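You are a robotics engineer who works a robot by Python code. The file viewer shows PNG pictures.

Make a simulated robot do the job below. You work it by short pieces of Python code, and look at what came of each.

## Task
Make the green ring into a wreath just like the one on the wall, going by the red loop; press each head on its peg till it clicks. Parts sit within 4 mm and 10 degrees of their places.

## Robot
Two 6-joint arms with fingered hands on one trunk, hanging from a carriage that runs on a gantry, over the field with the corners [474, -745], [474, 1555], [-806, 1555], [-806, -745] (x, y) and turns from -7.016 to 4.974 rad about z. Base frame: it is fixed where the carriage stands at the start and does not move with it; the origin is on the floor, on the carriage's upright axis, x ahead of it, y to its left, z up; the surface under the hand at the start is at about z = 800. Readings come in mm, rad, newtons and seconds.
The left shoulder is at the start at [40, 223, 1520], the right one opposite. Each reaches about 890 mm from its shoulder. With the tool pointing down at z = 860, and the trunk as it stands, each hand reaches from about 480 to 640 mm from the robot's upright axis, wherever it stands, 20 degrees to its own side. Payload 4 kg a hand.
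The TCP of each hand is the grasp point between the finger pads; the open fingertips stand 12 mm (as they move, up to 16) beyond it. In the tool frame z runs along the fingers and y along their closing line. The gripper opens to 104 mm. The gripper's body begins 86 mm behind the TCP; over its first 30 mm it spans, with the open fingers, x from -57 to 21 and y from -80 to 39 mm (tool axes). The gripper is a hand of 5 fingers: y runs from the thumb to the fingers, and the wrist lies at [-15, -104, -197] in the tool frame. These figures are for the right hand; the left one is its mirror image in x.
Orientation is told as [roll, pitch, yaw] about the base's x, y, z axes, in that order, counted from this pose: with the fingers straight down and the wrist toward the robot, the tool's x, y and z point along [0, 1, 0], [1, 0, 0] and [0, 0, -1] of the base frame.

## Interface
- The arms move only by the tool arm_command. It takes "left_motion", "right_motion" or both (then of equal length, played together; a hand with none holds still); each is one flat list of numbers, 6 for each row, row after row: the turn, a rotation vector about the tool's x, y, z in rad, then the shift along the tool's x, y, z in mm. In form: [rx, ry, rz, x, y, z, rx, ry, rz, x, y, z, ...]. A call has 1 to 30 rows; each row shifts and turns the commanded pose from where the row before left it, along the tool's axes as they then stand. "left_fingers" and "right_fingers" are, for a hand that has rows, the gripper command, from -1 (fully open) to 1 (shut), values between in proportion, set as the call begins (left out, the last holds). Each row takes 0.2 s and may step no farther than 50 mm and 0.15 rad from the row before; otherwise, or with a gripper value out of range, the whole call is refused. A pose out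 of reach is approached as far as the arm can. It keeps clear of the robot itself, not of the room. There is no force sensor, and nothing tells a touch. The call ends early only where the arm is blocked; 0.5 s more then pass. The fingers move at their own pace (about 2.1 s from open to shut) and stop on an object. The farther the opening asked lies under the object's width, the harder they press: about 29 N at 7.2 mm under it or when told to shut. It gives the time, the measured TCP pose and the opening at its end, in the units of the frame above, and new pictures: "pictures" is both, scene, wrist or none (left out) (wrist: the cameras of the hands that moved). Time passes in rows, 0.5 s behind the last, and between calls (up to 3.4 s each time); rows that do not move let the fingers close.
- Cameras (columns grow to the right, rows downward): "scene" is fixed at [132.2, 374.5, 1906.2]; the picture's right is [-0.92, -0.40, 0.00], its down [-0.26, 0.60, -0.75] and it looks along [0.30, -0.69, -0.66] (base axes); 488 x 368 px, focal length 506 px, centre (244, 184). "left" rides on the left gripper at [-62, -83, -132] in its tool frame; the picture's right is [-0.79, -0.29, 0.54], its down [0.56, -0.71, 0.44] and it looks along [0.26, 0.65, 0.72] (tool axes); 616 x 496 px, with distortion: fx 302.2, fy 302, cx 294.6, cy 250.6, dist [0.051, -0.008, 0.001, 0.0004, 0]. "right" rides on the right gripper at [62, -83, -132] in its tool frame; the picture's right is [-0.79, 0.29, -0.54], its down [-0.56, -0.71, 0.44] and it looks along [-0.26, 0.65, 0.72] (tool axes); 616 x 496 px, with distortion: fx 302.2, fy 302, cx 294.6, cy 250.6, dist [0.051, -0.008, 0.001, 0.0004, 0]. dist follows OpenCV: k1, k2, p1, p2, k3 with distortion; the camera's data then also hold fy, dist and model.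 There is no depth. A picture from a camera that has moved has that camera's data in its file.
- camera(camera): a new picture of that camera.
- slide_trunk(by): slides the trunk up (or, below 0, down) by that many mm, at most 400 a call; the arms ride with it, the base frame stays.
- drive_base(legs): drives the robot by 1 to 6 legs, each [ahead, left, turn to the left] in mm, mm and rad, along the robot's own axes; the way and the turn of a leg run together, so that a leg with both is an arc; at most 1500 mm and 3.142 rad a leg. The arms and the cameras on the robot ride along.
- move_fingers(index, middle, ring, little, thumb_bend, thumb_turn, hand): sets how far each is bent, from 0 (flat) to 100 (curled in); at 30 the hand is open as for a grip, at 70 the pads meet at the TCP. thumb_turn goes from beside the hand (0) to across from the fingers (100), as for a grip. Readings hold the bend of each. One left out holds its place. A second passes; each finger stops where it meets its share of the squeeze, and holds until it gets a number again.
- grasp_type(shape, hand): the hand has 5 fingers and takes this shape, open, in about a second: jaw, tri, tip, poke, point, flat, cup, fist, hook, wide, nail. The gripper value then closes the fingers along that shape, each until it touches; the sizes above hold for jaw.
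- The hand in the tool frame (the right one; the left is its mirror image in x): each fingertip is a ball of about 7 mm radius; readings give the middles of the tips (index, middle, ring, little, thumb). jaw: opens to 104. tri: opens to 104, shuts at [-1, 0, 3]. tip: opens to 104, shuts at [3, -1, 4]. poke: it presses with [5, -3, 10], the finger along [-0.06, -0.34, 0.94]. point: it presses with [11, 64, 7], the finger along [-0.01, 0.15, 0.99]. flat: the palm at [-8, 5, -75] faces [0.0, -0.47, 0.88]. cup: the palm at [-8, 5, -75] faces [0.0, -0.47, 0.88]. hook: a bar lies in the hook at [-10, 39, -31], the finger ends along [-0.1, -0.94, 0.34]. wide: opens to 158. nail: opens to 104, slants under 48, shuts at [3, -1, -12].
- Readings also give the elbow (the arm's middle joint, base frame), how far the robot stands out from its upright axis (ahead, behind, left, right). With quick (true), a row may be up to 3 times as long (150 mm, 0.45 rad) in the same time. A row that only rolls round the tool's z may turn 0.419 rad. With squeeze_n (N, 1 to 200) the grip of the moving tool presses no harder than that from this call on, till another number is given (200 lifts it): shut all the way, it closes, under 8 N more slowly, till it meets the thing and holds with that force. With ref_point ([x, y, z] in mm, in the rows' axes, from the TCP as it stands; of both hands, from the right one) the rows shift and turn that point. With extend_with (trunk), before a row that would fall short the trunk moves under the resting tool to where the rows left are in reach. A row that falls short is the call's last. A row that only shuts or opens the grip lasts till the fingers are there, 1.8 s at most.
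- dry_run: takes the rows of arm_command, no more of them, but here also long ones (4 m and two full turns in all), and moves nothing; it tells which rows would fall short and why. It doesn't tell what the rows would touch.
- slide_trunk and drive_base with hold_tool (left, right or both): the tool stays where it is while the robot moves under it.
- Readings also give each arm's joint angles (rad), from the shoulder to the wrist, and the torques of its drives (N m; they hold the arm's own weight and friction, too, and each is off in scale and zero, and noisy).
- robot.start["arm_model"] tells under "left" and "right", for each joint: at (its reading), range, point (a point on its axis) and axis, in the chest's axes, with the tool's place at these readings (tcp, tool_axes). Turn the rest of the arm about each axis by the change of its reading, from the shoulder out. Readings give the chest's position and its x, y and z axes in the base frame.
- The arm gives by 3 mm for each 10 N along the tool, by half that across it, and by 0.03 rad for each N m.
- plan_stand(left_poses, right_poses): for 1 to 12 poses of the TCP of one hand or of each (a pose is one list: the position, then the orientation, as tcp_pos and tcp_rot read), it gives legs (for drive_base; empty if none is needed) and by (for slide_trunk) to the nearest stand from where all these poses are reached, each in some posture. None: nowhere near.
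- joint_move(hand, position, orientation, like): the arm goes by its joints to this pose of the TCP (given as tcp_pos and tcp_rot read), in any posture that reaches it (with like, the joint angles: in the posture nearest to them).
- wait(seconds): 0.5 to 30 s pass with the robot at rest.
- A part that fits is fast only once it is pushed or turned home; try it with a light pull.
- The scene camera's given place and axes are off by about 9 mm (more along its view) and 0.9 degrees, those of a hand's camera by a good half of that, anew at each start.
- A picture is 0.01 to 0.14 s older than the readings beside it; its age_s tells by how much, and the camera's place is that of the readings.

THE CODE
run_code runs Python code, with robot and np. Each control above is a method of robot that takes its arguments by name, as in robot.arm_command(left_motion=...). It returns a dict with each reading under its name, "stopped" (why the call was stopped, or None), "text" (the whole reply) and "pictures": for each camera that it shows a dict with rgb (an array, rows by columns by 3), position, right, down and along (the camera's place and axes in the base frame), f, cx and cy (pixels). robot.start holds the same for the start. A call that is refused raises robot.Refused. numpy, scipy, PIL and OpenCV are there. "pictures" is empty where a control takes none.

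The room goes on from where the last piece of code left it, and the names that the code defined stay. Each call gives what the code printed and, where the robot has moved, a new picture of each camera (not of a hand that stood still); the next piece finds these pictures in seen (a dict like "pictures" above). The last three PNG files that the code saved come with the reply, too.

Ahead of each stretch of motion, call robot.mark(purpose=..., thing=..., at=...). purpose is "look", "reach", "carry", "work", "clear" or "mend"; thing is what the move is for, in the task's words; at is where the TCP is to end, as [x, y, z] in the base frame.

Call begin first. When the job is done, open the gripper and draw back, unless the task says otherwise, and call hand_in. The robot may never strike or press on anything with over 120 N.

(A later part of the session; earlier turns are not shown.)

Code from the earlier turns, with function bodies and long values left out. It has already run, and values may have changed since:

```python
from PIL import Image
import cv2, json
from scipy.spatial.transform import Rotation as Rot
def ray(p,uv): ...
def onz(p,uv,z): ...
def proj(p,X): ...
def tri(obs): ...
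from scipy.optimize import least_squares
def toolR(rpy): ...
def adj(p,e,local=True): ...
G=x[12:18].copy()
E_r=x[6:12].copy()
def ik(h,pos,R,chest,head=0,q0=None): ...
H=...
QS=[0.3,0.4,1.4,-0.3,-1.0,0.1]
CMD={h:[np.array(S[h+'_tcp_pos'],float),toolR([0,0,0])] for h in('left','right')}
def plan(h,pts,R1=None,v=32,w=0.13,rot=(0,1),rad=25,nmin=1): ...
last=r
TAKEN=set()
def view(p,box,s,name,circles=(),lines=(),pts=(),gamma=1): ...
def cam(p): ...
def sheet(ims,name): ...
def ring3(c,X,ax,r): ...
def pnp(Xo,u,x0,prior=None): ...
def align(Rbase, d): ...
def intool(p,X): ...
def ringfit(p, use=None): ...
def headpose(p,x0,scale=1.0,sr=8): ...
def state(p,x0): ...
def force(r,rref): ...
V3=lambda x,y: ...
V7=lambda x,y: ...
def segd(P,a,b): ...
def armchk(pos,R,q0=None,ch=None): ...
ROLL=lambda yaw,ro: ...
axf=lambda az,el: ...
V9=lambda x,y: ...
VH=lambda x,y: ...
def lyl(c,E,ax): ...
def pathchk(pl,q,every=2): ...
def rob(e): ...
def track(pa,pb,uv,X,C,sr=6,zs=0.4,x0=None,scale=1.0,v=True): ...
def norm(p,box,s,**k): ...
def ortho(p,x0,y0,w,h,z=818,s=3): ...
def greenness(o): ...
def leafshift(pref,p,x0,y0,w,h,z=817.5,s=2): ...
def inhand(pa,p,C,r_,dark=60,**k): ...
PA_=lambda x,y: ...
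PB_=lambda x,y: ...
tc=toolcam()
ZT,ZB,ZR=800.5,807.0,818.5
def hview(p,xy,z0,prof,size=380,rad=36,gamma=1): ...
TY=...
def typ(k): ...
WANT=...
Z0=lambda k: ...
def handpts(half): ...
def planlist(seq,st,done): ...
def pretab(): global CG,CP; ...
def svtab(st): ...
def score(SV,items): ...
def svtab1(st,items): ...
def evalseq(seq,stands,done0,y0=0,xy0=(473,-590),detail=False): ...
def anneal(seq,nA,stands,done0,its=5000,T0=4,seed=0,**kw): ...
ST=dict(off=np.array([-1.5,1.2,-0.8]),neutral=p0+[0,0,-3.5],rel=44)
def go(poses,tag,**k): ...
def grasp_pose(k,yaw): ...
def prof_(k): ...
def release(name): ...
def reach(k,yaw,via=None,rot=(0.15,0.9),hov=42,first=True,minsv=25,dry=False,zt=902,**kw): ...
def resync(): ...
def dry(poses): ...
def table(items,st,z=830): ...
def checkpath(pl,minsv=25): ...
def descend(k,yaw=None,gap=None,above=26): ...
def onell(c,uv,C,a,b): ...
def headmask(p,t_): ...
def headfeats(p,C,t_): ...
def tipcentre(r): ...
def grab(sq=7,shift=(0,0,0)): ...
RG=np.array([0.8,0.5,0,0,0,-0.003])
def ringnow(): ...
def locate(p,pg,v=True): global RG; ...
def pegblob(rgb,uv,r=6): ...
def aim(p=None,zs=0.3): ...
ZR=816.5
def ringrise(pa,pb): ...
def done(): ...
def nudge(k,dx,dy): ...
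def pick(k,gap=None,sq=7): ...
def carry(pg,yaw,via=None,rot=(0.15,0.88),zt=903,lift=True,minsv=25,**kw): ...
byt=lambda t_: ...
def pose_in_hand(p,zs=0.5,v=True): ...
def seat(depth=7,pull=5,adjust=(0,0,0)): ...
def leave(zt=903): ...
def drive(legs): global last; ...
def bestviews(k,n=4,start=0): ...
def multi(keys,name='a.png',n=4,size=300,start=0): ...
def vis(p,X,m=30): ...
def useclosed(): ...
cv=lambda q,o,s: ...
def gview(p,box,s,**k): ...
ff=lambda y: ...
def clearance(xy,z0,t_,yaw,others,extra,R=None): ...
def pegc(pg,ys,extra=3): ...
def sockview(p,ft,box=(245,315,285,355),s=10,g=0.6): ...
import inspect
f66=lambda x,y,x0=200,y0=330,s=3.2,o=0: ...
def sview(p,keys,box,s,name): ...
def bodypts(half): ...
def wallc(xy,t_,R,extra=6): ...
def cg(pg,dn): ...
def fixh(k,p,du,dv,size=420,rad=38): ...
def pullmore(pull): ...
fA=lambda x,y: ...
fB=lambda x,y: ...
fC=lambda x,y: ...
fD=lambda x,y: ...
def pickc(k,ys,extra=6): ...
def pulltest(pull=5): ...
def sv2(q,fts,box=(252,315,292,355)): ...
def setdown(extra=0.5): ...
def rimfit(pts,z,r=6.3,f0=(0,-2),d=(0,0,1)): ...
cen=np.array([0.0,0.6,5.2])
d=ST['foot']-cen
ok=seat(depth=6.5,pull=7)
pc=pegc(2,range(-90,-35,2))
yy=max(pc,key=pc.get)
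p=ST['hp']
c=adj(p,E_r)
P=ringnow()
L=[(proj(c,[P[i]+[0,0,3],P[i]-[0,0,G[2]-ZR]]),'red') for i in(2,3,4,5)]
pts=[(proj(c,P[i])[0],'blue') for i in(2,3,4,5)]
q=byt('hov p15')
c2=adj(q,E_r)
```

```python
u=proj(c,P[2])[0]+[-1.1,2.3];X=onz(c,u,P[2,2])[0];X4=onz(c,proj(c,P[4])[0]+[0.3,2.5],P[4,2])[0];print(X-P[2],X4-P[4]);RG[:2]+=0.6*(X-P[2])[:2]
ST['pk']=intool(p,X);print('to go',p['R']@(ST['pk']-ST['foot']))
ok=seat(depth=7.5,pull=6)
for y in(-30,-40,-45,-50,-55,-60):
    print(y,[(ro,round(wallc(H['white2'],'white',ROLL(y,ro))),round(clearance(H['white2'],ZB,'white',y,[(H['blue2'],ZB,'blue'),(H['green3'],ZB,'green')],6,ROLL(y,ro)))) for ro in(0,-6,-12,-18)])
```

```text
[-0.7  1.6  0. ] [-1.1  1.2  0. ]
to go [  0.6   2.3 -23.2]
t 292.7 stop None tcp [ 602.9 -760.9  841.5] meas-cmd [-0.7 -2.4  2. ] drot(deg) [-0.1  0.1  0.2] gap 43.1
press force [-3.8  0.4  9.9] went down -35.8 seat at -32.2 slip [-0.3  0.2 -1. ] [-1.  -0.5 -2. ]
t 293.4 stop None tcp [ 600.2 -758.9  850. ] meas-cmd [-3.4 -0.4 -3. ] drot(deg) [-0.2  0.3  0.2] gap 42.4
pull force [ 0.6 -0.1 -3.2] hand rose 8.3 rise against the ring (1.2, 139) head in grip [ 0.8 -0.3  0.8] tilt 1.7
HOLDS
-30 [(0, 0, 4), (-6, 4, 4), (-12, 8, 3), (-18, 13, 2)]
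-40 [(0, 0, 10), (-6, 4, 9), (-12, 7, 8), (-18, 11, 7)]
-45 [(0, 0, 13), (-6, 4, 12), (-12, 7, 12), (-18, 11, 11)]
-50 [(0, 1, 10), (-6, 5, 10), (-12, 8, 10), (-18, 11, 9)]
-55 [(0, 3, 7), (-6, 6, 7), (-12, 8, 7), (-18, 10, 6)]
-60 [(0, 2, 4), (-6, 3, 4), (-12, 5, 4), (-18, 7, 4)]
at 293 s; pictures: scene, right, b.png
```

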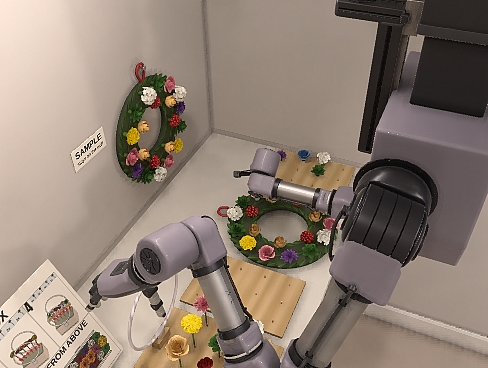

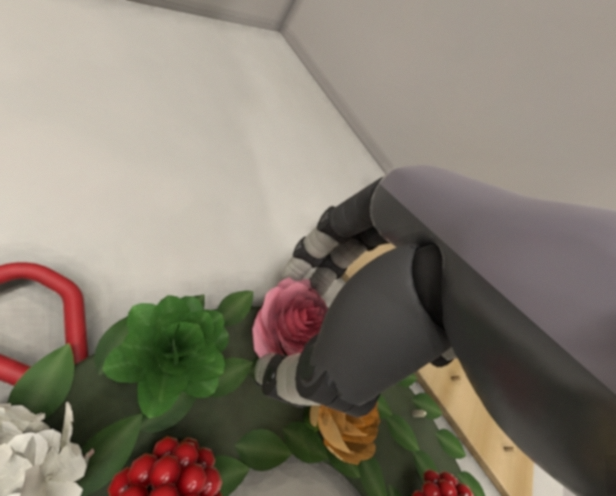

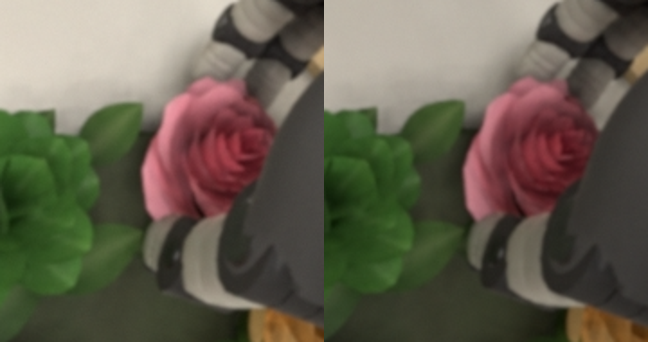

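```python
from scipy.ndimage import map_coordinates
segs={'hov orC':((280,138),(385,0)),'hov red2':((315,95),(390,0)),'hov p6':((408,137),(565,0)),'hov p14':((328,85),(395,0)),'hov greenL':((480,178),(615,97)),'hov yellow2':((268,47),(295,0))}
obs=[];ims=[]
for t_,(a,b) in segs.items():
    q=byt(t_);g=cv2.GaussianBlur(q['rgb'].astype(np.float32).mean(2),(0,0),1.0);a=np.array(a,float);b=np.array(b,float);n=np.array([(b-a)[1],-(b-a)[0]]);n/=np.linalg.norm(n);ss=np.arange(-14,14.1,0.5)
    T_=np.linspace(0.2,0.85,25);prof=np.array([map_coordinates(g,[(a+(b-a)*t+np.outer(ss,n))[:,1],(a+(b-a)*t+np.outer(ss,n))[:,0]],order=1) for t in T_]);m=prof.mean(0)
    print(t_,np.round(m[::2]).astype(int));s0=ss[np.argmin(m)];obs.append((cam(q),a+(b-a)*0.5+s0*n))
    mid=(a+b)/2;ims.append(view(q,(int(mid[0])-40,max(0,int(mid[1])-40),int(mid[0])+40,max(0,int(mid[1])-40)+80),3.5,None,pts=[(obs[-1][1],'red')]))
A=[];B=[]
for c_,u in obs:
    r_=ray(c_,u)[0];nn=np.array([r_[1],-r_[0]]);nn/=np.linalg.norm(nn);A.append(nn);B.append(nn@c_['position'][:2])
sol=np.linalg.lstsq(np.array(A),np.array(B),rcond=None)[0];print(sol,np.array(A)@sol-B);sheet(ims,'a.png')
```

```text
hov orC [136 134 132 129 126 123 119 116 113 110 107 102  98  94  93  94  96  98 100 102 104 107 109 112 114 116 117 118 119]
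hov red2 [140 140 139 139 139 138 137 135 131 127 122 117 111 105  99  96  96  99 102 105 109 112 116 120 123 125 126 127 127]
hov p6 [154 154 154 154 154 153 151 148 144 137 129 122 115 111 111 114 120 127 134 139 143 145 146 147 147 147 147 147 147]
hov p14 [157 157 157 157 157 157 157 157 156 154 152 147 142 135 129 124 119 116 114 116 120 126 132 138 142 145 147 148 149]
hov greenL [144 142 139 136 133 130 126 123 120 116 112 107 102 100 100 103 108 112 117 121 125 129 132 135 138 139 141 142 143]
hov yellow2 [161 160 160 160 159 158 156 153 149 145 140 134 128 121 116 113 114 117 122 126 129 133 137 141 144 146 148 148 148]
[  932.8 -1090.8] [ 0.5 -0.3  0.6  0.4 -0.6 -0.6]
at 293 s; pictures: a.png
```

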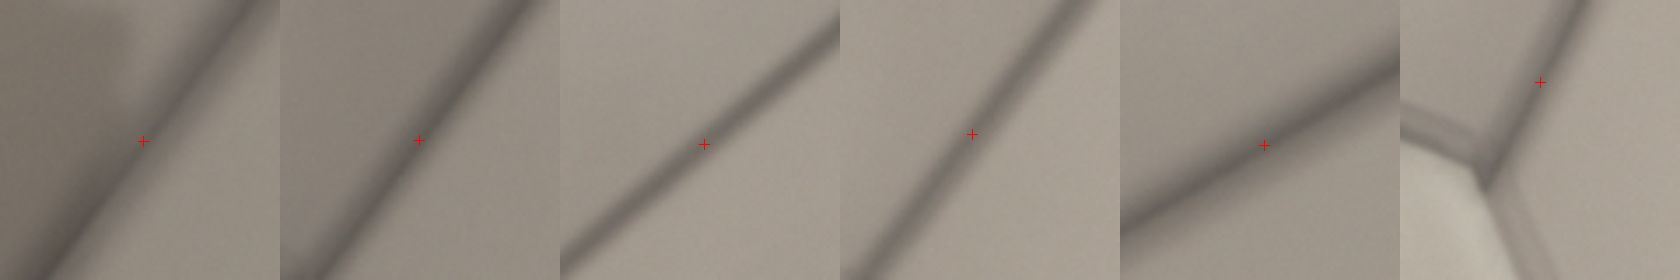

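```python
_YAW=lambda d:toolR([0,0,np.radians(d)]);RO=-18
YAW=lambda d:_YAW(d)@Rot.from_rotvec([0,np.radians(RO),0]).as_matrix()
def grasp_pose(k,yaw):
    R=YAW(yaw);r_,zc,_=TY[typ(k)];return np.r_[H[k],Z0(k)+zc+1]-R@[-1.0,-2.0,3.8],R
TY['white']=(23.5,35,13)
g,R=grasp_pose('white2',-45);print(g,R@[-15,-104,-197],wallc(H['white2'],'white',R))
ST['rel']=ST['rel']+2
p0,Ra=ST['neutral'],CMD['right'][1];sv_=CMD['right'];CMD['right']=[p0.copy(),Ra]
hv=g+[0,0,42];pl=plan('right',[[p0[0],p0[1],906],[hv[0]+8,hv[1]+25,906],hv],R,rot=(0.15,0.72));CMD['right']=sv_
b=bodypts(36.3);print('wall along path',[round(((b[:,:3]@R_.T)[:,1]+P_[1]-b[:,3]).min()+1090) for P_,R_ in pl])
checkpath(pl)
q,e,pts_,sv=ik('right',g,R,np.array(last['chest position']),0,QS);print(np.round(pts_),sv,np.round(q,2))
print({y:round(clearance(ringnow()[3,:2],ZR,'white',y,[(ringnow()[i,:2],ZR,WANT[i]) for i in TAKEN|{2}],3.5,YAW(y)),1) for y in range(-55,0,5)})
```

```text
[  461.4 -1022.9   846.3] [-40.6 106.5 192. ] 11.151920038107619
wall along path [266, 266, 259, 236, 211, 187, 161, 135, 110, 84, 57, 31, 16, 12]
path: rows 14 err 0.0 sv 74 dq 0.11 elbow y -866 hoop 391
[[ 167. -553. 1385.]
 [ 167. -624. 1385.]
 [ 124. -838. 1117.]
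 [ 210. -861. 1064.]
 [ 421. -916. 1039.]
 [ 434. -949.  997.]] 94.83064235431898 [-0.3  0.7  1.5 -0.1 -1.1  1. ]
{-55: np.float64(-1.0), -50: np.float64(1.7), -45: np.float64(4.6), -40: np.float64(7.7), -35: np.float64(10.9), -30: np.float64(14.0), -25: np.float64(17.2), -20: np.float64(16.2), -15: np.float64(12.5), -10: np.float64(8.9), -5: np.float64(5.6)}
at 293 s; pictures: scene
```

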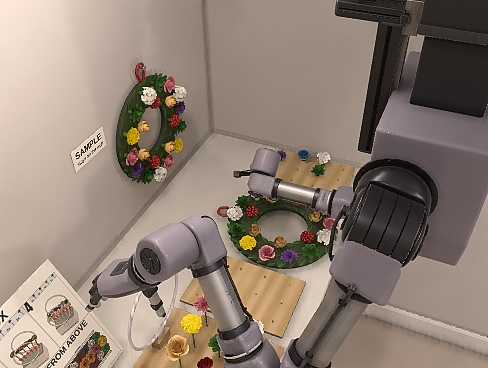

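```python
done();reach('white2',-45,rot=(0.15,0.72),zt=906)
sheet([Image.open('a.png').copy(),view(ST['hov'],(0,0,616,496),1.0,None)],'a.png')
```

```text
t 294.2 stop None tcp [ 602.1 -758.9  845. ] meas-cmd [-1.5 -0.4 -2. ] drot(deg) [-0.   0.   0.2] gap 42.3
path: rows 15 err 0.0 sv 75 dq 0.10 elbow y -866 hoop 390
t 298.6 stop None tcp [  463.  -1023.3   889.6] meas-cmd [-0.9 -0.5 -0. ] drot(deg) [0.  0.  0.1] gap 53.3
at 299 s; pictures: scene, right, a.png
```

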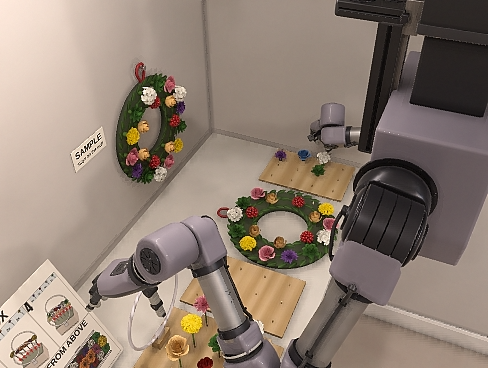

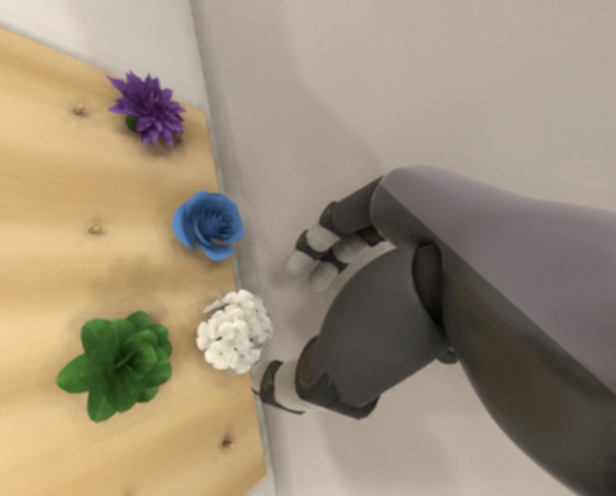

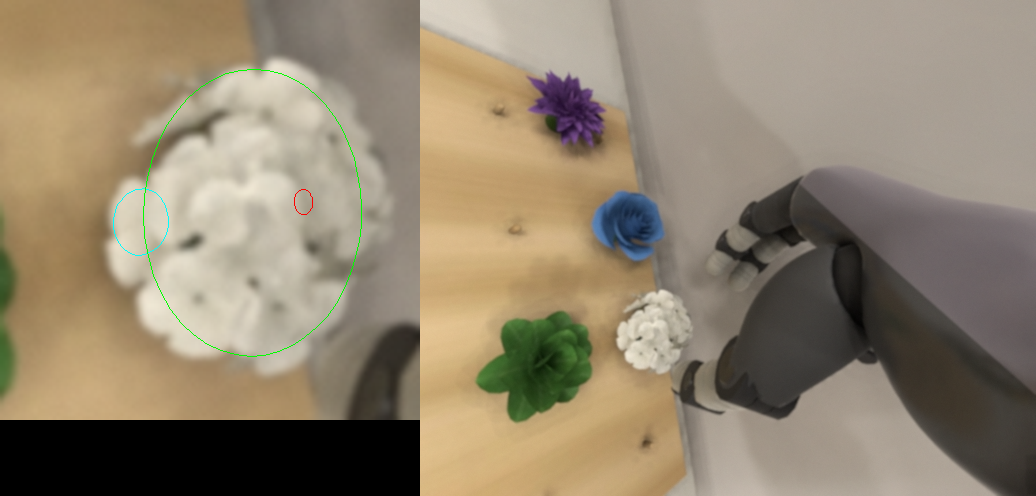

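```python
p=ST['hov'];c=cam(p)
for uv in[(96,229),(79,110),(227,442)]:print(onz(c,uv,810))
sheet([hview(q,H[k],Z0(k),prof_(k),340,38,gamma=0.9) for q,k in((byt('hov pink3'),'white2'),(byt('hov red3'),'white2'),(p,'green3'),(p,'purple2'),(byt('hov orC'),'purple2'))],'a.png')
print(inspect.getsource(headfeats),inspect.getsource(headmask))
```

```text
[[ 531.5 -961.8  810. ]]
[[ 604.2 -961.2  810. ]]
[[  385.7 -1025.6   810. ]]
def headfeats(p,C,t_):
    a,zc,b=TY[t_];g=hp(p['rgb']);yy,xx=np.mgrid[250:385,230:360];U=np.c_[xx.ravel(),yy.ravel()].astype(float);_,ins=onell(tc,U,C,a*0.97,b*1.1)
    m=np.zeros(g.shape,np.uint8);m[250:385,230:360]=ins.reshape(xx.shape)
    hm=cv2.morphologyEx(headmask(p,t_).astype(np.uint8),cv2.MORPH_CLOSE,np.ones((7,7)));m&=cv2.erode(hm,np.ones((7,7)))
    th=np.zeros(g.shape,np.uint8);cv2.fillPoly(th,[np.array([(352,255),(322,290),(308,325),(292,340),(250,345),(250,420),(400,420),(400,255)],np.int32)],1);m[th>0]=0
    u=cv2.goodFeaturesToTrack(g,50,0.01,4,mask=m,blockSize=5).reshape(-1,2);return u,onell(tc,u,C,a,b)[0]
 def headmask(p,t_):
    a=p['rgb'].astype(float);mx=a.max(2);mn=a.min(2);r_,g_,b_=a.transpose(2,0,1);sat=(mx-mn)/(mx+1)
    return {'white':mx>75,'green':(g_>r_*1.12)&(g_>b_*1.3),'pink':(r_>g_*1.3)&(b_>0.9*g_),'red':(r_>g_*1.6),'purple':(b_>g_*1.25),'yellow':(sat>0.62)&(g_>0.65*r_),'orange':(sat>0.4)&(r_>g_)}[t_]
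at 299 s; pictures: a.png
```

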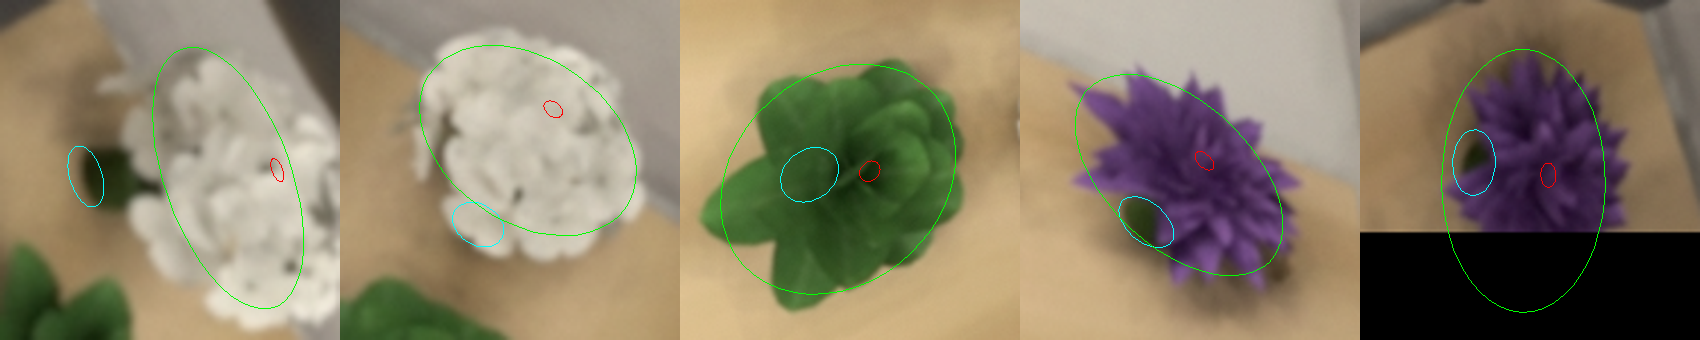

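```python
H['white2']=(458.5,-1024.3);H['green3']=(458.8,-960.8);H['purple2']=(608.5,-994)
ok=pick('white2',59,sq=8);print(ST['closed']['r']['right_fingertips'],force(ST['closed']['r'],ST['hov']['r']))
sheet([view(ST['at'],(225,255,355,385),4.5,None),view(ST['closed'],(225,255,355,385),4.5,None)],'a.png')
```

```text
path: rows 4 err 0.0 sv 80 dq 0.05 elbow y -861 hoop 656
t 299.6 stop None tcp [  461.3 -1024.5   846.8] meas-cmd [-1.8 -0.9 -0.3] drot(deg) [0.1 0.1 0.1] gap 59.2
head in tool [-0.6 -2.4  4.9]
t 301.5 stop None tcp [  460.7 -1025.2   846.9] meas-cmd [-2.4 -1.6 -0.2] drot(deg) [0.  0.  0.1] gap 42.2
track n 34 of 38 cost 15 shift [-1.   2.9 -0.3] rot [ 2.9 -1.  -1.5] sd [0.7 0.8 0.4]
centre [-1.6  0.5  4.6] foot [ 8.6 -1.4 38.1] tips: centre, r, z [-1.6 -1.3 22.6  3.7] gap 42.2
GRIP OK
[[7.8, 26.8, 3.9], [-9.7, 27.2, 3.7], [-25.4, -7.5, -62.5], [-42.5, -8.9, -67.5], [0.2, -30.9, 3.6]] [-0.5 -1.   0.6]
at 302 s; pictures: scene, right, b.png, a.png
```

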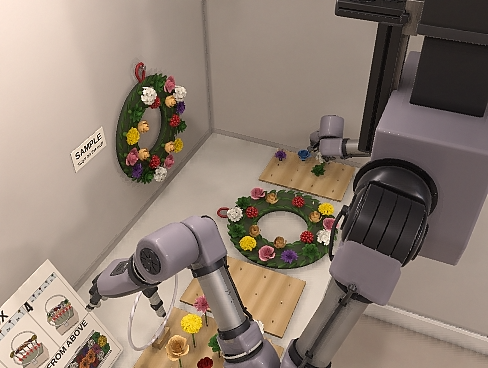

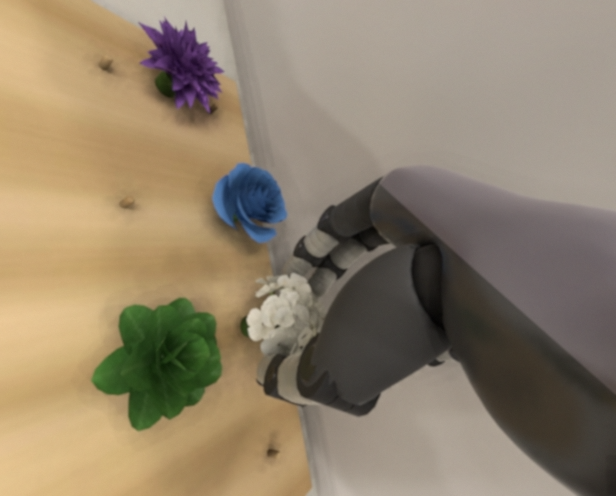

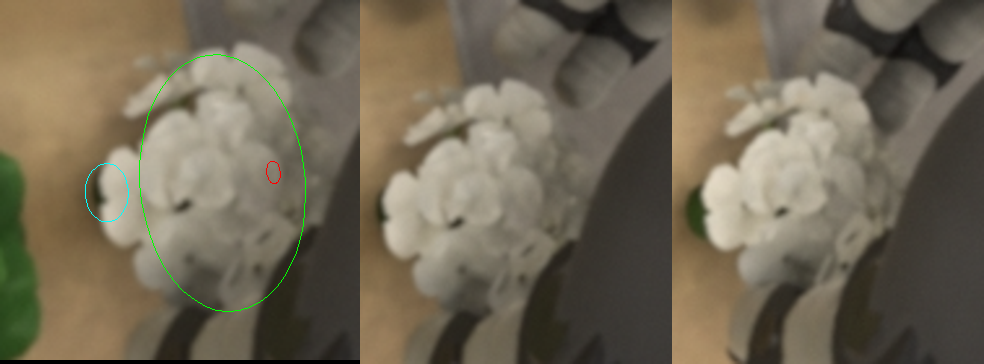

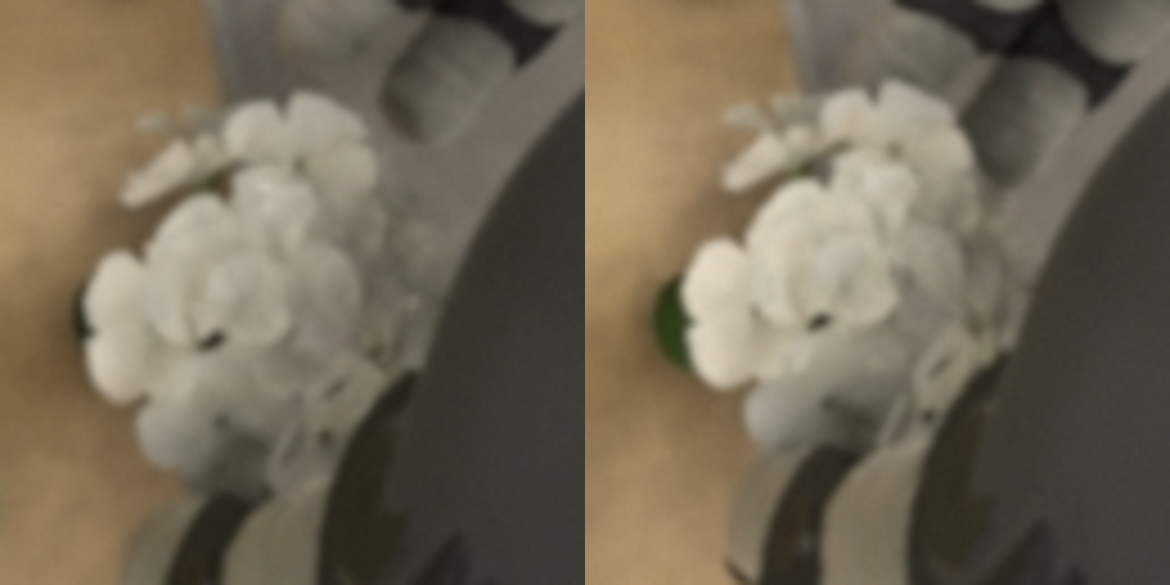

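```python
ST['d']=Rot.from_rotvec(np.radians([3.8,0,0])).apply(ST['d0'])
carry(3,-25,rot=(0.3,0.9),zt=912)
p=ST['hp'];sheet([Image.open('a.png').copy(),view(p,(230,305,270,345),10,None,gamma=0.7,lines=[(ring3(tc,ST['foot'],ST['d'],6.3),'red')]),view(ST['closed'],(230,305,270,345),10,None,gamma=0.7,lines=[(ring3(tc,ST['foot'],ST['d'],6.3),'red')])],'a.png')
```

```text
path: rows 13 err 0.0 sv 71 dq 0.10 elbow y -871 hoop 452
t 304.5 stop None tcp [ 549.1 -798.2  885.7] meas-cmd [-2.3 -0.7 -1.9] drot(deg) [-0.1 -0.   0. ] gap 42.1
track n 29 of 38 cost 22 shift [-0.7  2.5 -0.3] rot [ 4.   2.6 -1.8] sd [0.9 1.  0.5]
centre [-1.3  0.1  4.6] foot [10.9 -2.5 37.2] tips: centre, r, z [-1.6 -1.3 22.6  3.7] gap 42.1
pegs seen [3, 4] shift at peg [-0.1  1.7 -0.2] turn 0.49 cost 1.2
to go [  1.   -0.9 -23.5]
tilt 2.5
at 305 s; pictures: scene, right, a.png
```

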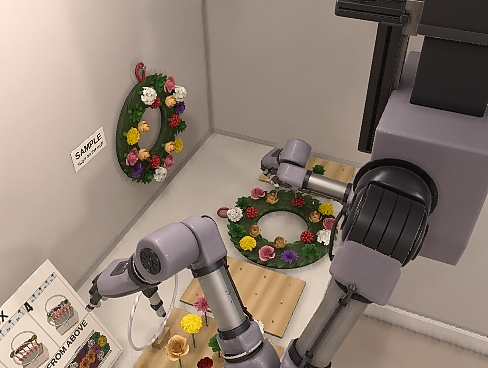

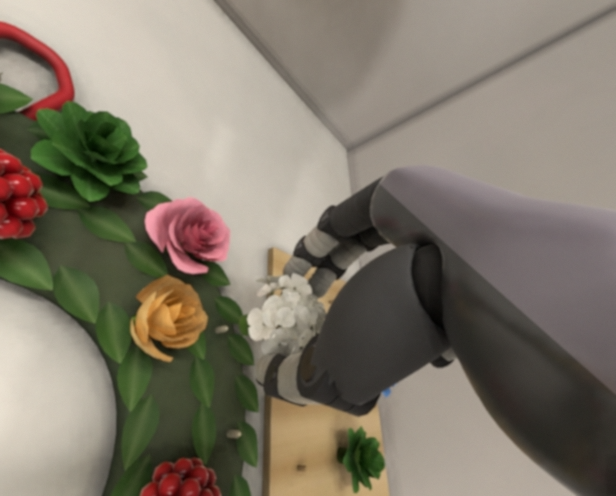

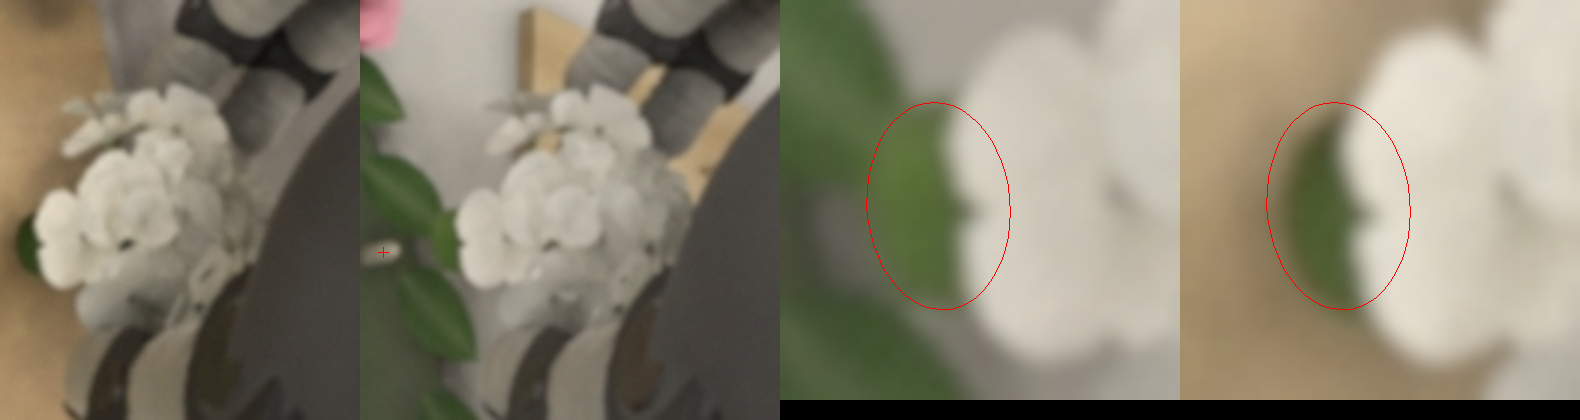

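```python
ok=seat(depth=6.5,pull=6.5,adjust=(-0.4,0.1,0))
RO=0
print({y:(round(wallc(H['purple2'],'purple',YAW(y))),c_) for y,c_ in pickc('purple2',range(-110,0,10)).items()})
TAKEN.add(3);print(pegc(4,range(-110,15,5)));print('5 first',pegc(5,range(-110,15,5)));TAKEN.discard(3)
```

```text
t 306.4 stop None tcp [ 551.1 -796.7  849.6] meas-cmd [-1.7 -0.4  1.2] drot(deg) [-0.1  0.  -0.1] gap 41.7
press force [-0.2 -0.9  7.4] went down -36.3 seat at -32.6 slip [-2.5  1.2 -0.3] [-1.9 -3.7  0.7]
t 307.2 stop None tcp [ 549.8 -795.3  858.3] meas-cmd [-3.   1.  -3.1] drot(deg) [0.2 0.3 0. ] gap 41.6
pull force [ 0.3  0.4 -2.1] hand rose 9.6 rise against the ring (2.5, 34) head in grip [ 2.  -2.6 -1.6] tilt 3.8
HOLDS
{-110: (28, 22.2), -100: (27, 20.3), -90: (27, 18.4), -80: (27, 18.1), -70: (28, 19.2), -60: (31, 22.1), -50: (30, 26.6), -40: (29, 30.5), -30: (29, 32.9), -20: (30, 26.3), -10: (34, 19.8)}
{-110: np.float64(11.9), -105: np.float64(8.6), -100: np.float64(5.2), -95: np.float64(1.9), -90: np.float64(-1.3), -85: np.float64(-4.5), -80: np.float64(-7.4), -75: np.float64(-9.7), -70: np.float64(-10.4), -65: np.float64(-11.5), -60: np.float64(-11.7), -55: np.float64(-10.9), -50: np.float64(-9.7), -45: np.float64(-8.4), -40: np.float64(-5.6), -35: np.float64(-2.5), -30: np.float64(0.7), -25: np.float64(0.1), -20: np.float64(-4.4), -15: np.float64(-8.8), -10: np.float64(-12.2), -5: np.float64(-14.9), 0: np.float64(-16.3), 5: np.float64(-16.9), 10: np.float64(-16.0)}
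5 first {-110: np.float64(-2.2), -105: np.float64(0.9), -100: np.float64(4.2), -95: np.float64(7.5), -90: np.float64(10.8), -85: np.float64(14.1), -80: np.float64(12.7), -75: np.float64(9.4), -70: np.float64(6.2), -65: np.float64(3.1), -60: np.float64(0.3), -55: np.float64(-2.3), -50: np.float64(-4.4), -45: np.float64(-6.0), -40: np.float64(-7.0), -35: np.float64(-7.3), -30: np.float64(-7.1), -25: np.float64(-6.2), -20: np.float64(-4.6), -15: np.float64(-2.5), -10: np.float64(0.0), -5: np.float64(2.8), 0: np.float64(0.6), 5: np.float64(-3.2), 10: np.float64(-7.2)}
at 307 s; pictures: scene, right, b.png
```

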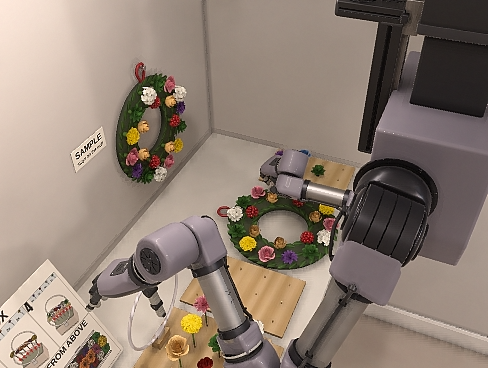

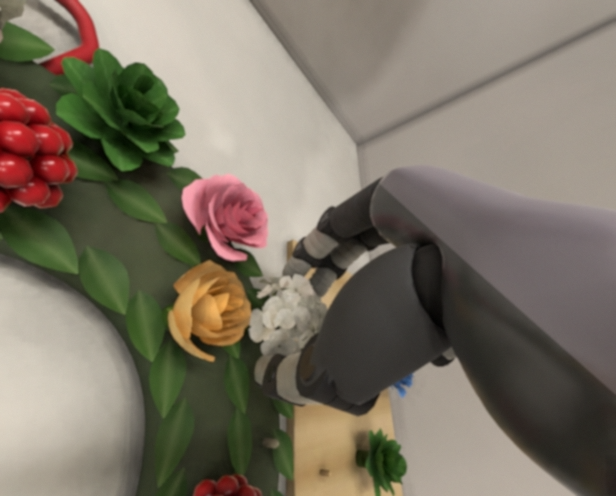

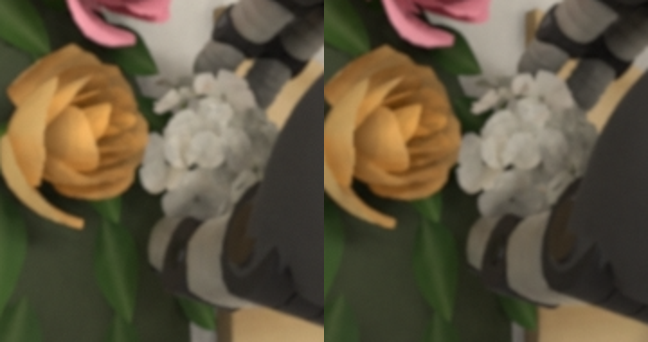

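```python
ST['rel']+=3;done();reach('purple2',-90,rot=(0.2,0.9),zt=912)
sheet([Image.open('a.png').copy(),view(ST['hov'],(0,0,616,496),1.0,None)],'a.png')
```

```text
t 308.0 stop None tcp [ 550.7 -797.5  853.7] meas-cmd [-2.1 -1.2 -1.2] drot(deg) [ 0.3  0.2 -0. ] gap 41.6
path: rows 17 err 0.0 sv 83 dq 0.13 elbow y -765 hoop 435
t 312.7 stop None tcp [ 610.  -995.7  874.5] meas-cmd [-1.7 -0.5 -0.9] drot(deg) [-0.  -0.1 -0. ] gap 53.6
at 313 s; pictures: scene, right, a.png
```

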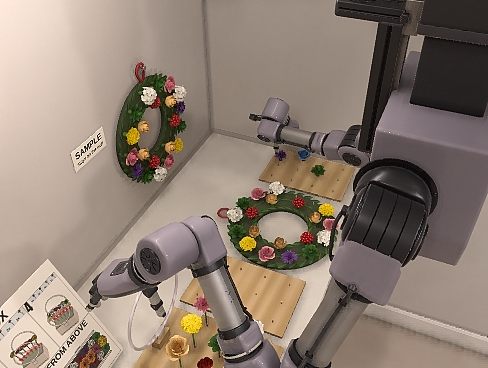

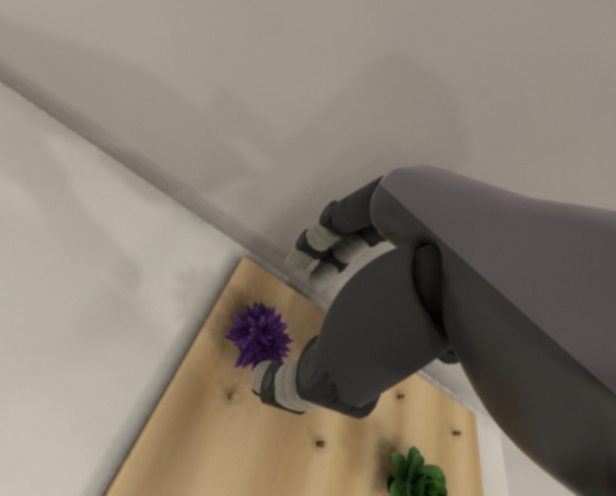

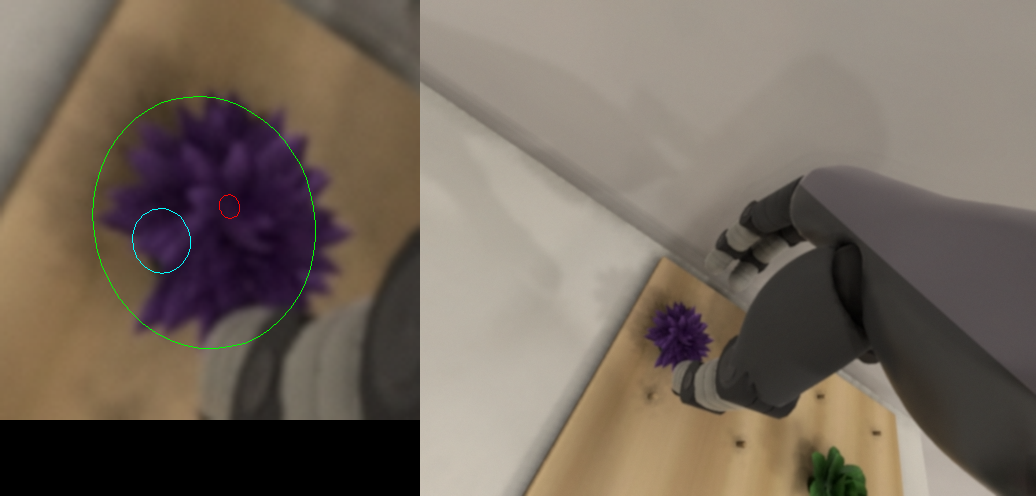

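```python
p=ST['hov'];c=cam(p)
for uv in[(230,396),(320,443),(400,396)]:print(onz(c,uv,810))
k='purple2';fixh(k,p,10,-1)
sheet([hview(q,H[k],Z0(k),prof_(k),340,38,gamma=0.6) for q in(p,byt('hov white2'),byt('at white2'),byt('hov orC'),byt('hov p16'))],'a.png')
q=byt('hov purple1');print(q['cmd'][0]);sheet([view(z_,(215,290,305,380),5,None,gamma=0.6) for z_ in(q,p)],'b.png')
```

```text
[[ 601.4 -959.7  810. ]]
[[ 527.5 -960.8  810. ]]
[[  454.6 -1024.8   810. ]]
purple2 [ 608.5 -994. ] -> [ 606.8 -995.1]
[ 455.1 -470.8  876.1]
at 313 s; pictures: a.png, b.png
```

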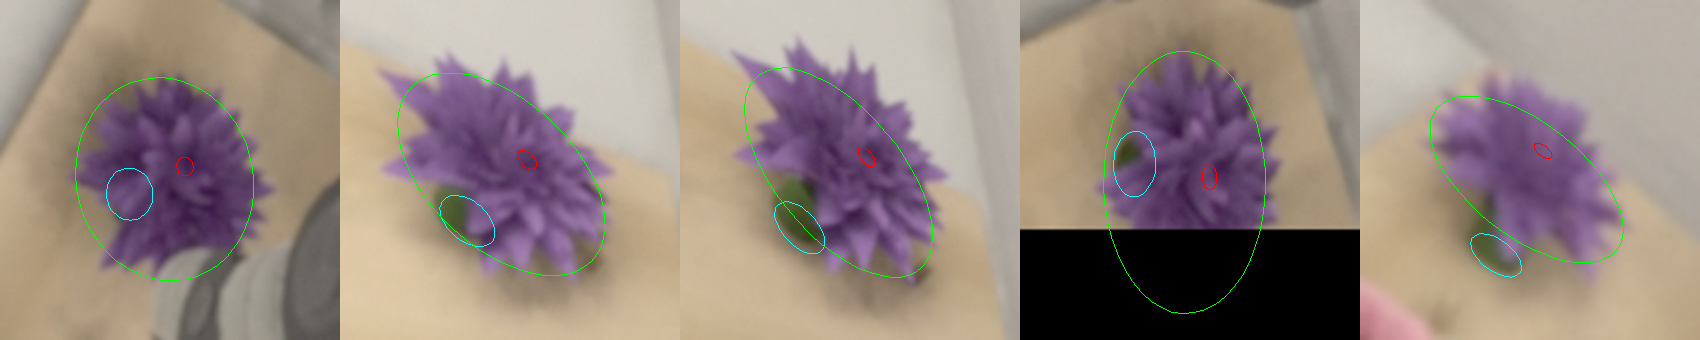

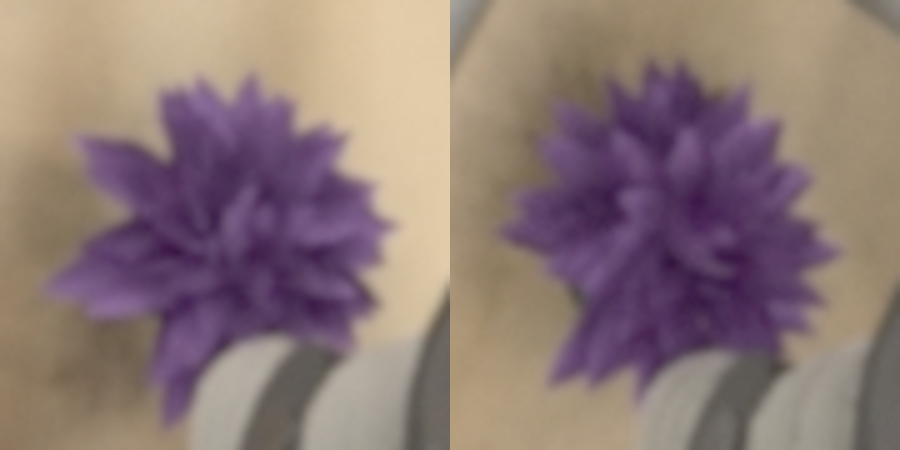

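```python
H['purple2']=(606.3,-995.2);TY['purple']=(22,22,9)
print(pegc(4,range(-120,-100,3)))
if pick('purple2',58): carry(4,-112,zt=903,rot=(0.2,0.9))
```

```text
{-120: np.float64(10.8), -117: np.float64(12.8), -114: np.float64(14.6), -111: np.float64(12.6), -108: np.float64(10.6), -105: np.float64(8.6), -102: np.float64(6.6)}
path: rows 4 err 0.0 sv 70 dq 0.07 elbow y -763 hoop 546
t 313.9 stop None tcp [ 608.3 -997.2  833.7] meas-cmd [-1.5 -0.1 -1.4] drot(deg) [ 0.  -0.1  0.1] gap 58.0
head in tool [-1.7 -2.1  3.7]
t 315.6 stop None tcp [ 608.3 -997.2  833.9] meas-cmd [-1.5 -0.1 -1.2] drot(deg) [ 0.  -0.1  0.1] gap 41.6
track n 35 of 39 cost 16 shift [-2.3  4.6  0.1] rot [-1.5  0.3  2.3] sd [1.3 1.5 0.7]
centre [-4.   2.5  3.7] foot [-3.9  3.1 25.7] tips: centre, r, z [-4.6 -1.5 23.1  3.7] gap 41.6
GRIP OK
path: rows 12 err 0.0 sv 73 dq 0.14 elbow y -768 hoop 449
t 318.4 stop None tcp [ 492.5 -815.7  875.9] meas-cmd [-2.1  0.8  0.3] drot(deg) [-0.1  0.  -0.3] gap 41.6
track n 11 of 39 cost 9 shift [-2.2  4.6  0. ] rot [-2.   0.9  1.3] sd [2.6 2.5 1.4]
centre [-3.8  2.4  3.7] foot [-3.5  3.3 25.7] tips: centre, r, z [-4.6 -1.5 23.1  3.7] gap 41.6
pegs seen [4] shift at peg [-1.5  2.7 -0. ] turn -0.10 cost 0.5
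to go [ -1.1   1.4 -26.4]
tilt 0.8
at 318 s; pictures: scene, right, b.png, a.png
```

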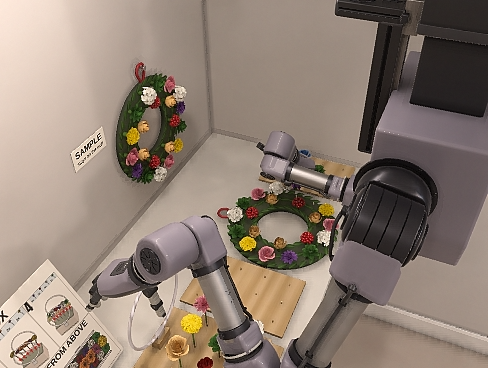

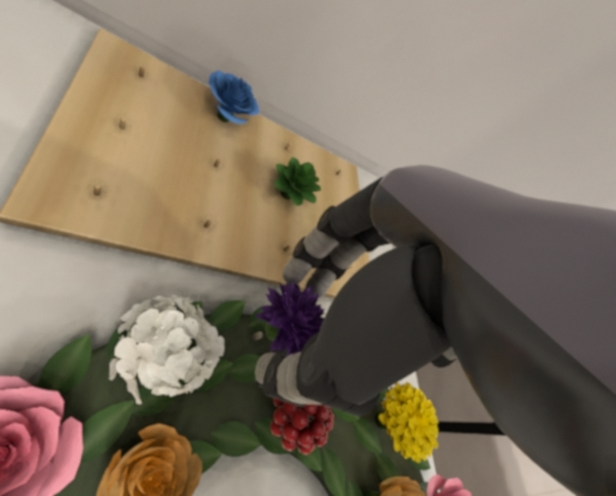

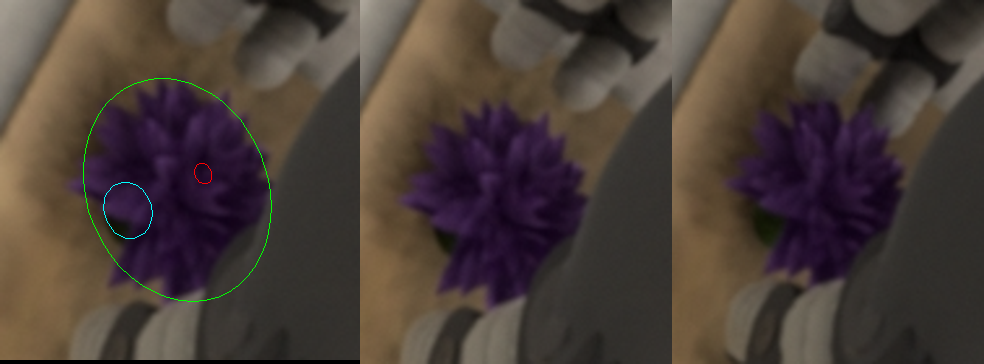

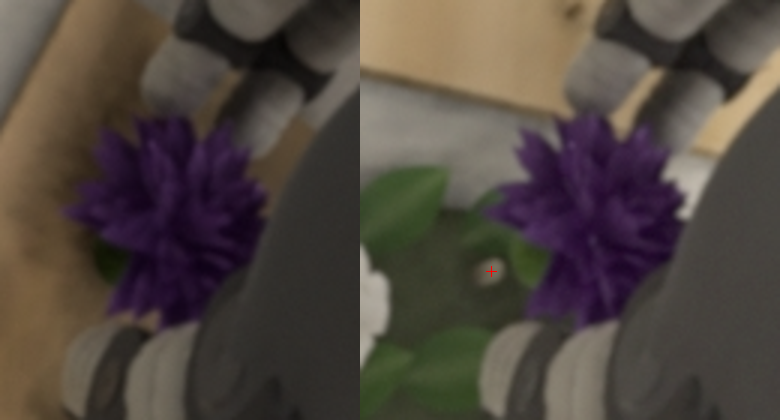

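```python
p=ST['hp'];bx=(255,312,295,352)
def sv3(q,fts):return view(q,bx,11,None,gamma=0.5,lines=[(ring3(tc,np.array(f_,float),[0,0,1],6.3),c_) for f_,c_ in zip(fts,['yellow','cyan','white'])])
sheet([sv3(ST['at'],[(-1.7,-2.1,25.7)]),sv3(ST['closed'],[(-3.9,3.1,25.7),(-2.5,-1,25.7)]),sv3(p,[(-3.5,3.3,25.7),(-2.5,-1,25.7)]),sv3(p,[])],'a.png')
sheet([view(q,(245,275,335,360),6,None,gamma=0.5) for q in(ST['at'],ST['closed'],p)],'b.png');print(p['r']['right_fingertips'],ST['at']['r']['right_fingertips'])
```

```text
[[7.5, 26.1, 4.1], [-9.7, 28.2, 3.7], [-27.0, -4.9, -66.1], [-42.5, -7.0, -70.8], [-0.2, -31.3, 3.4]] [[8.7, 36.6, 4.5], [-9.7, 35.6, 4.5], [-25.3, -6.8, -56.7], [-42.6, -10.0, -61.8], [-0.5, -37.0, 2.7]]
at 318 s; pictures: a.png, b.png
```

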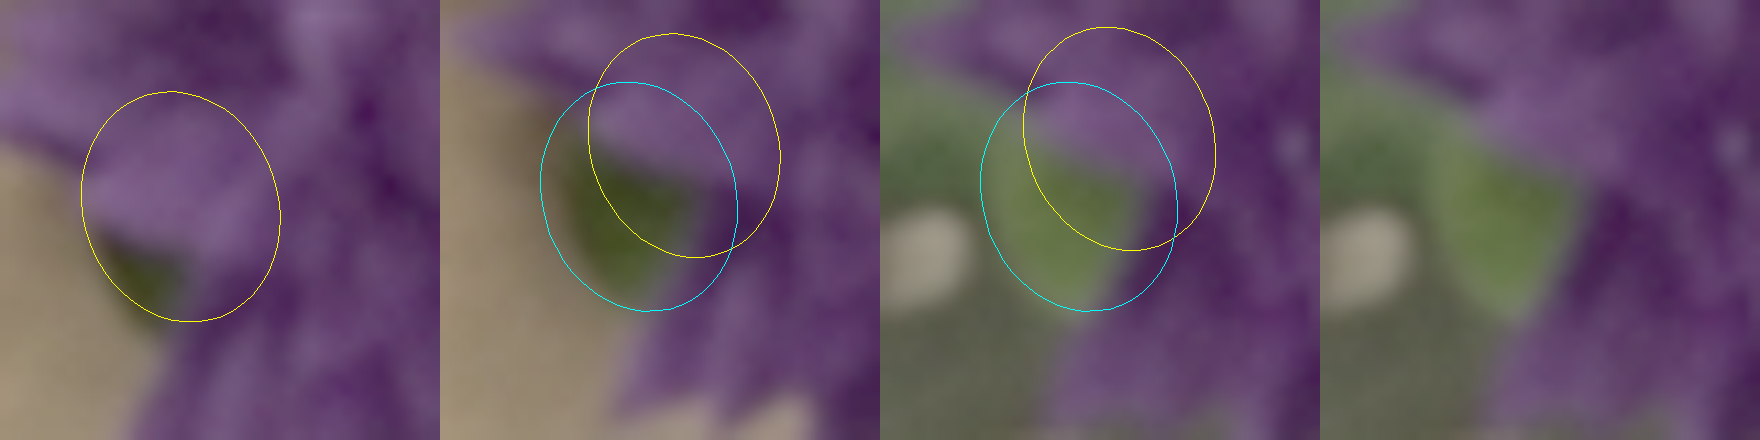

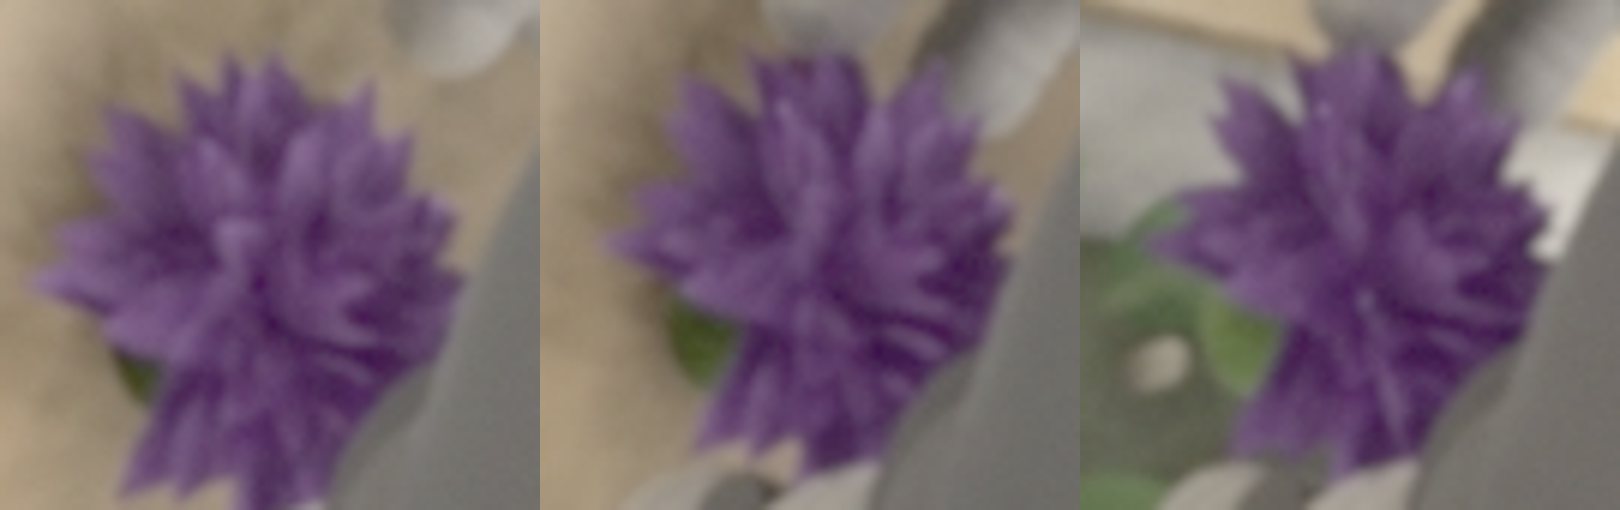

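```python
pa=ST['at'];ph=ST['hov'];ca,chv=cam(pa),cam(ph)
A=np.array([(35,283),(55,238),(108,105),(180,75),(232,55),(272,57),(372,85),(410,135),(455,215),(122,495),(183,497)])/6+[245-.5,275-.5]
Bh=np.array([(53,232),(65,197),(102,102),(160,82),(203,62),(232,62),(298,88),(328,122),(358,170),(100,383),(140,385)])/5+[215-.5,290-.5]
Cc=np.array([(65,242),(98,188),(145,75),(213,58),(272,52),(300,52),(400,62),(438,120),(468,205),(158,448),(215,452)])/6+[245-.5,275-.5]
Xw=np.array([tri([(ca,a),(chv,b)])[0] for a,b in zip(A,Bh)]);print(np.round(np.c_[np.linalg.norm(Xw[:,:2]-H['purple2'],axis=1),Xw[:,2]-ZB],1).T)
for zmode in('tri',24,28):
    Xw2=np.array([onz(ca,a,(0.5*(x[2]+np.median(Xw[:,2])) if zmode=='tri' else ZB+zmode))[0] for a,x in zip(A,Xw)]);Xt=np.array([intool(pa,x) for x in Xw2])
    f0_=np.array([-1.5,-2.9,25.7]);C0=f0_-[0,0,22];uf=proj(tc,[-2.7,-1.2,25.7])[0]
    mv=lambda x,X_:(X_-C0)@Rot.from_rotvec(x[3:]).as_matrix().T+C0+x[:3]
    f=least_squares(lambda x:np.r_[rob((proj(tc,mv(x,Xt))-Cc).ravel()/0.7),(proj(tc,mv(x,f0_))[0]-uf)/0.8,(x[2]+1)/3],np.zeros(6));x=f.x
    print(zmode,'cost %.1f'%f.cost,'centre',mv(x,C0),'foot',mv(x,f0_),'rot',np.degrees(x[3:]))
```

```text
[[18.8 19.  22.6 21.  24.4 24.8 19.7 20.7 22.6 26.  25. ]
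 [ 9.9 13.2 20.7 20.5 16.  17.1 28.4 25.4 23.2 22.5 27.6]]
tri cost 9.4 centre [-2.8 -0.   2.2] foot [-2.2 -1.9 24.2] rot [4.8 1.4 3.8]
24 cost 10.4 centre [-3.3  0.6  3.7] foot [-2.9 -0.9 25.6] rot [4.  1.  2.8]
28 cost 9.9 centre [-3.3  0.4  3.9] foot [-2.9 -0.9 25.8] rot [3.4 0.9 2.5]
at 318 s; pictures: none, as the robot has not moved
```

```python
ST['foot']=np.array([-2.5,-1.4,25.0]);ST['d']=Rot.from_rotvec(np.radians([4.5,1.0,0])).apply(ST['d0'])
print(p['pegs_'],proj(tc,ST['pk']),p['R']@(ST['pk']-ST['foot']))
ok=seat(depth=7,pull=6.5)
if ok:
    done();reach('green3',-95,zt=903)
    sheet([Image.open('a.png').copy(),view(ST['hov'],(0,0,616,496),1.0,None)],'a.png')
```

```text
{4: array([258.3, 335.1])} [[258.3 335. ]] [ -3.8  -2.6 -27.2]
t 320.4 stop None tcp [ 492.  -818.2  835.6] meas-cmd [-0.1 -1.5  3.1] drot(deg) [-0.2  0.1 -0.2] gap 42.2
press force [-3.3  2.  12.3] went down -39.6 seat at -36.1 slip [-1.5  2.4 -1.4] [-1.5 -0.  -2.3]
t 321.2 stop None tcp [ 490.5 -818.3  843.6] meas-cmd [-1.6 -1.6 -2.4] drot(deg) [-0.   0.1 -0.2] gap 40.6
pull force [ 0.2 -0.6 -3.6] hand rose 7.2 rise against the ring (4.1, 53) head in grip [ 1.7 -3.6 -2.7] tilt 5.7
NOT SURE
at 321 s; pictures: scene, right, b.png
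```

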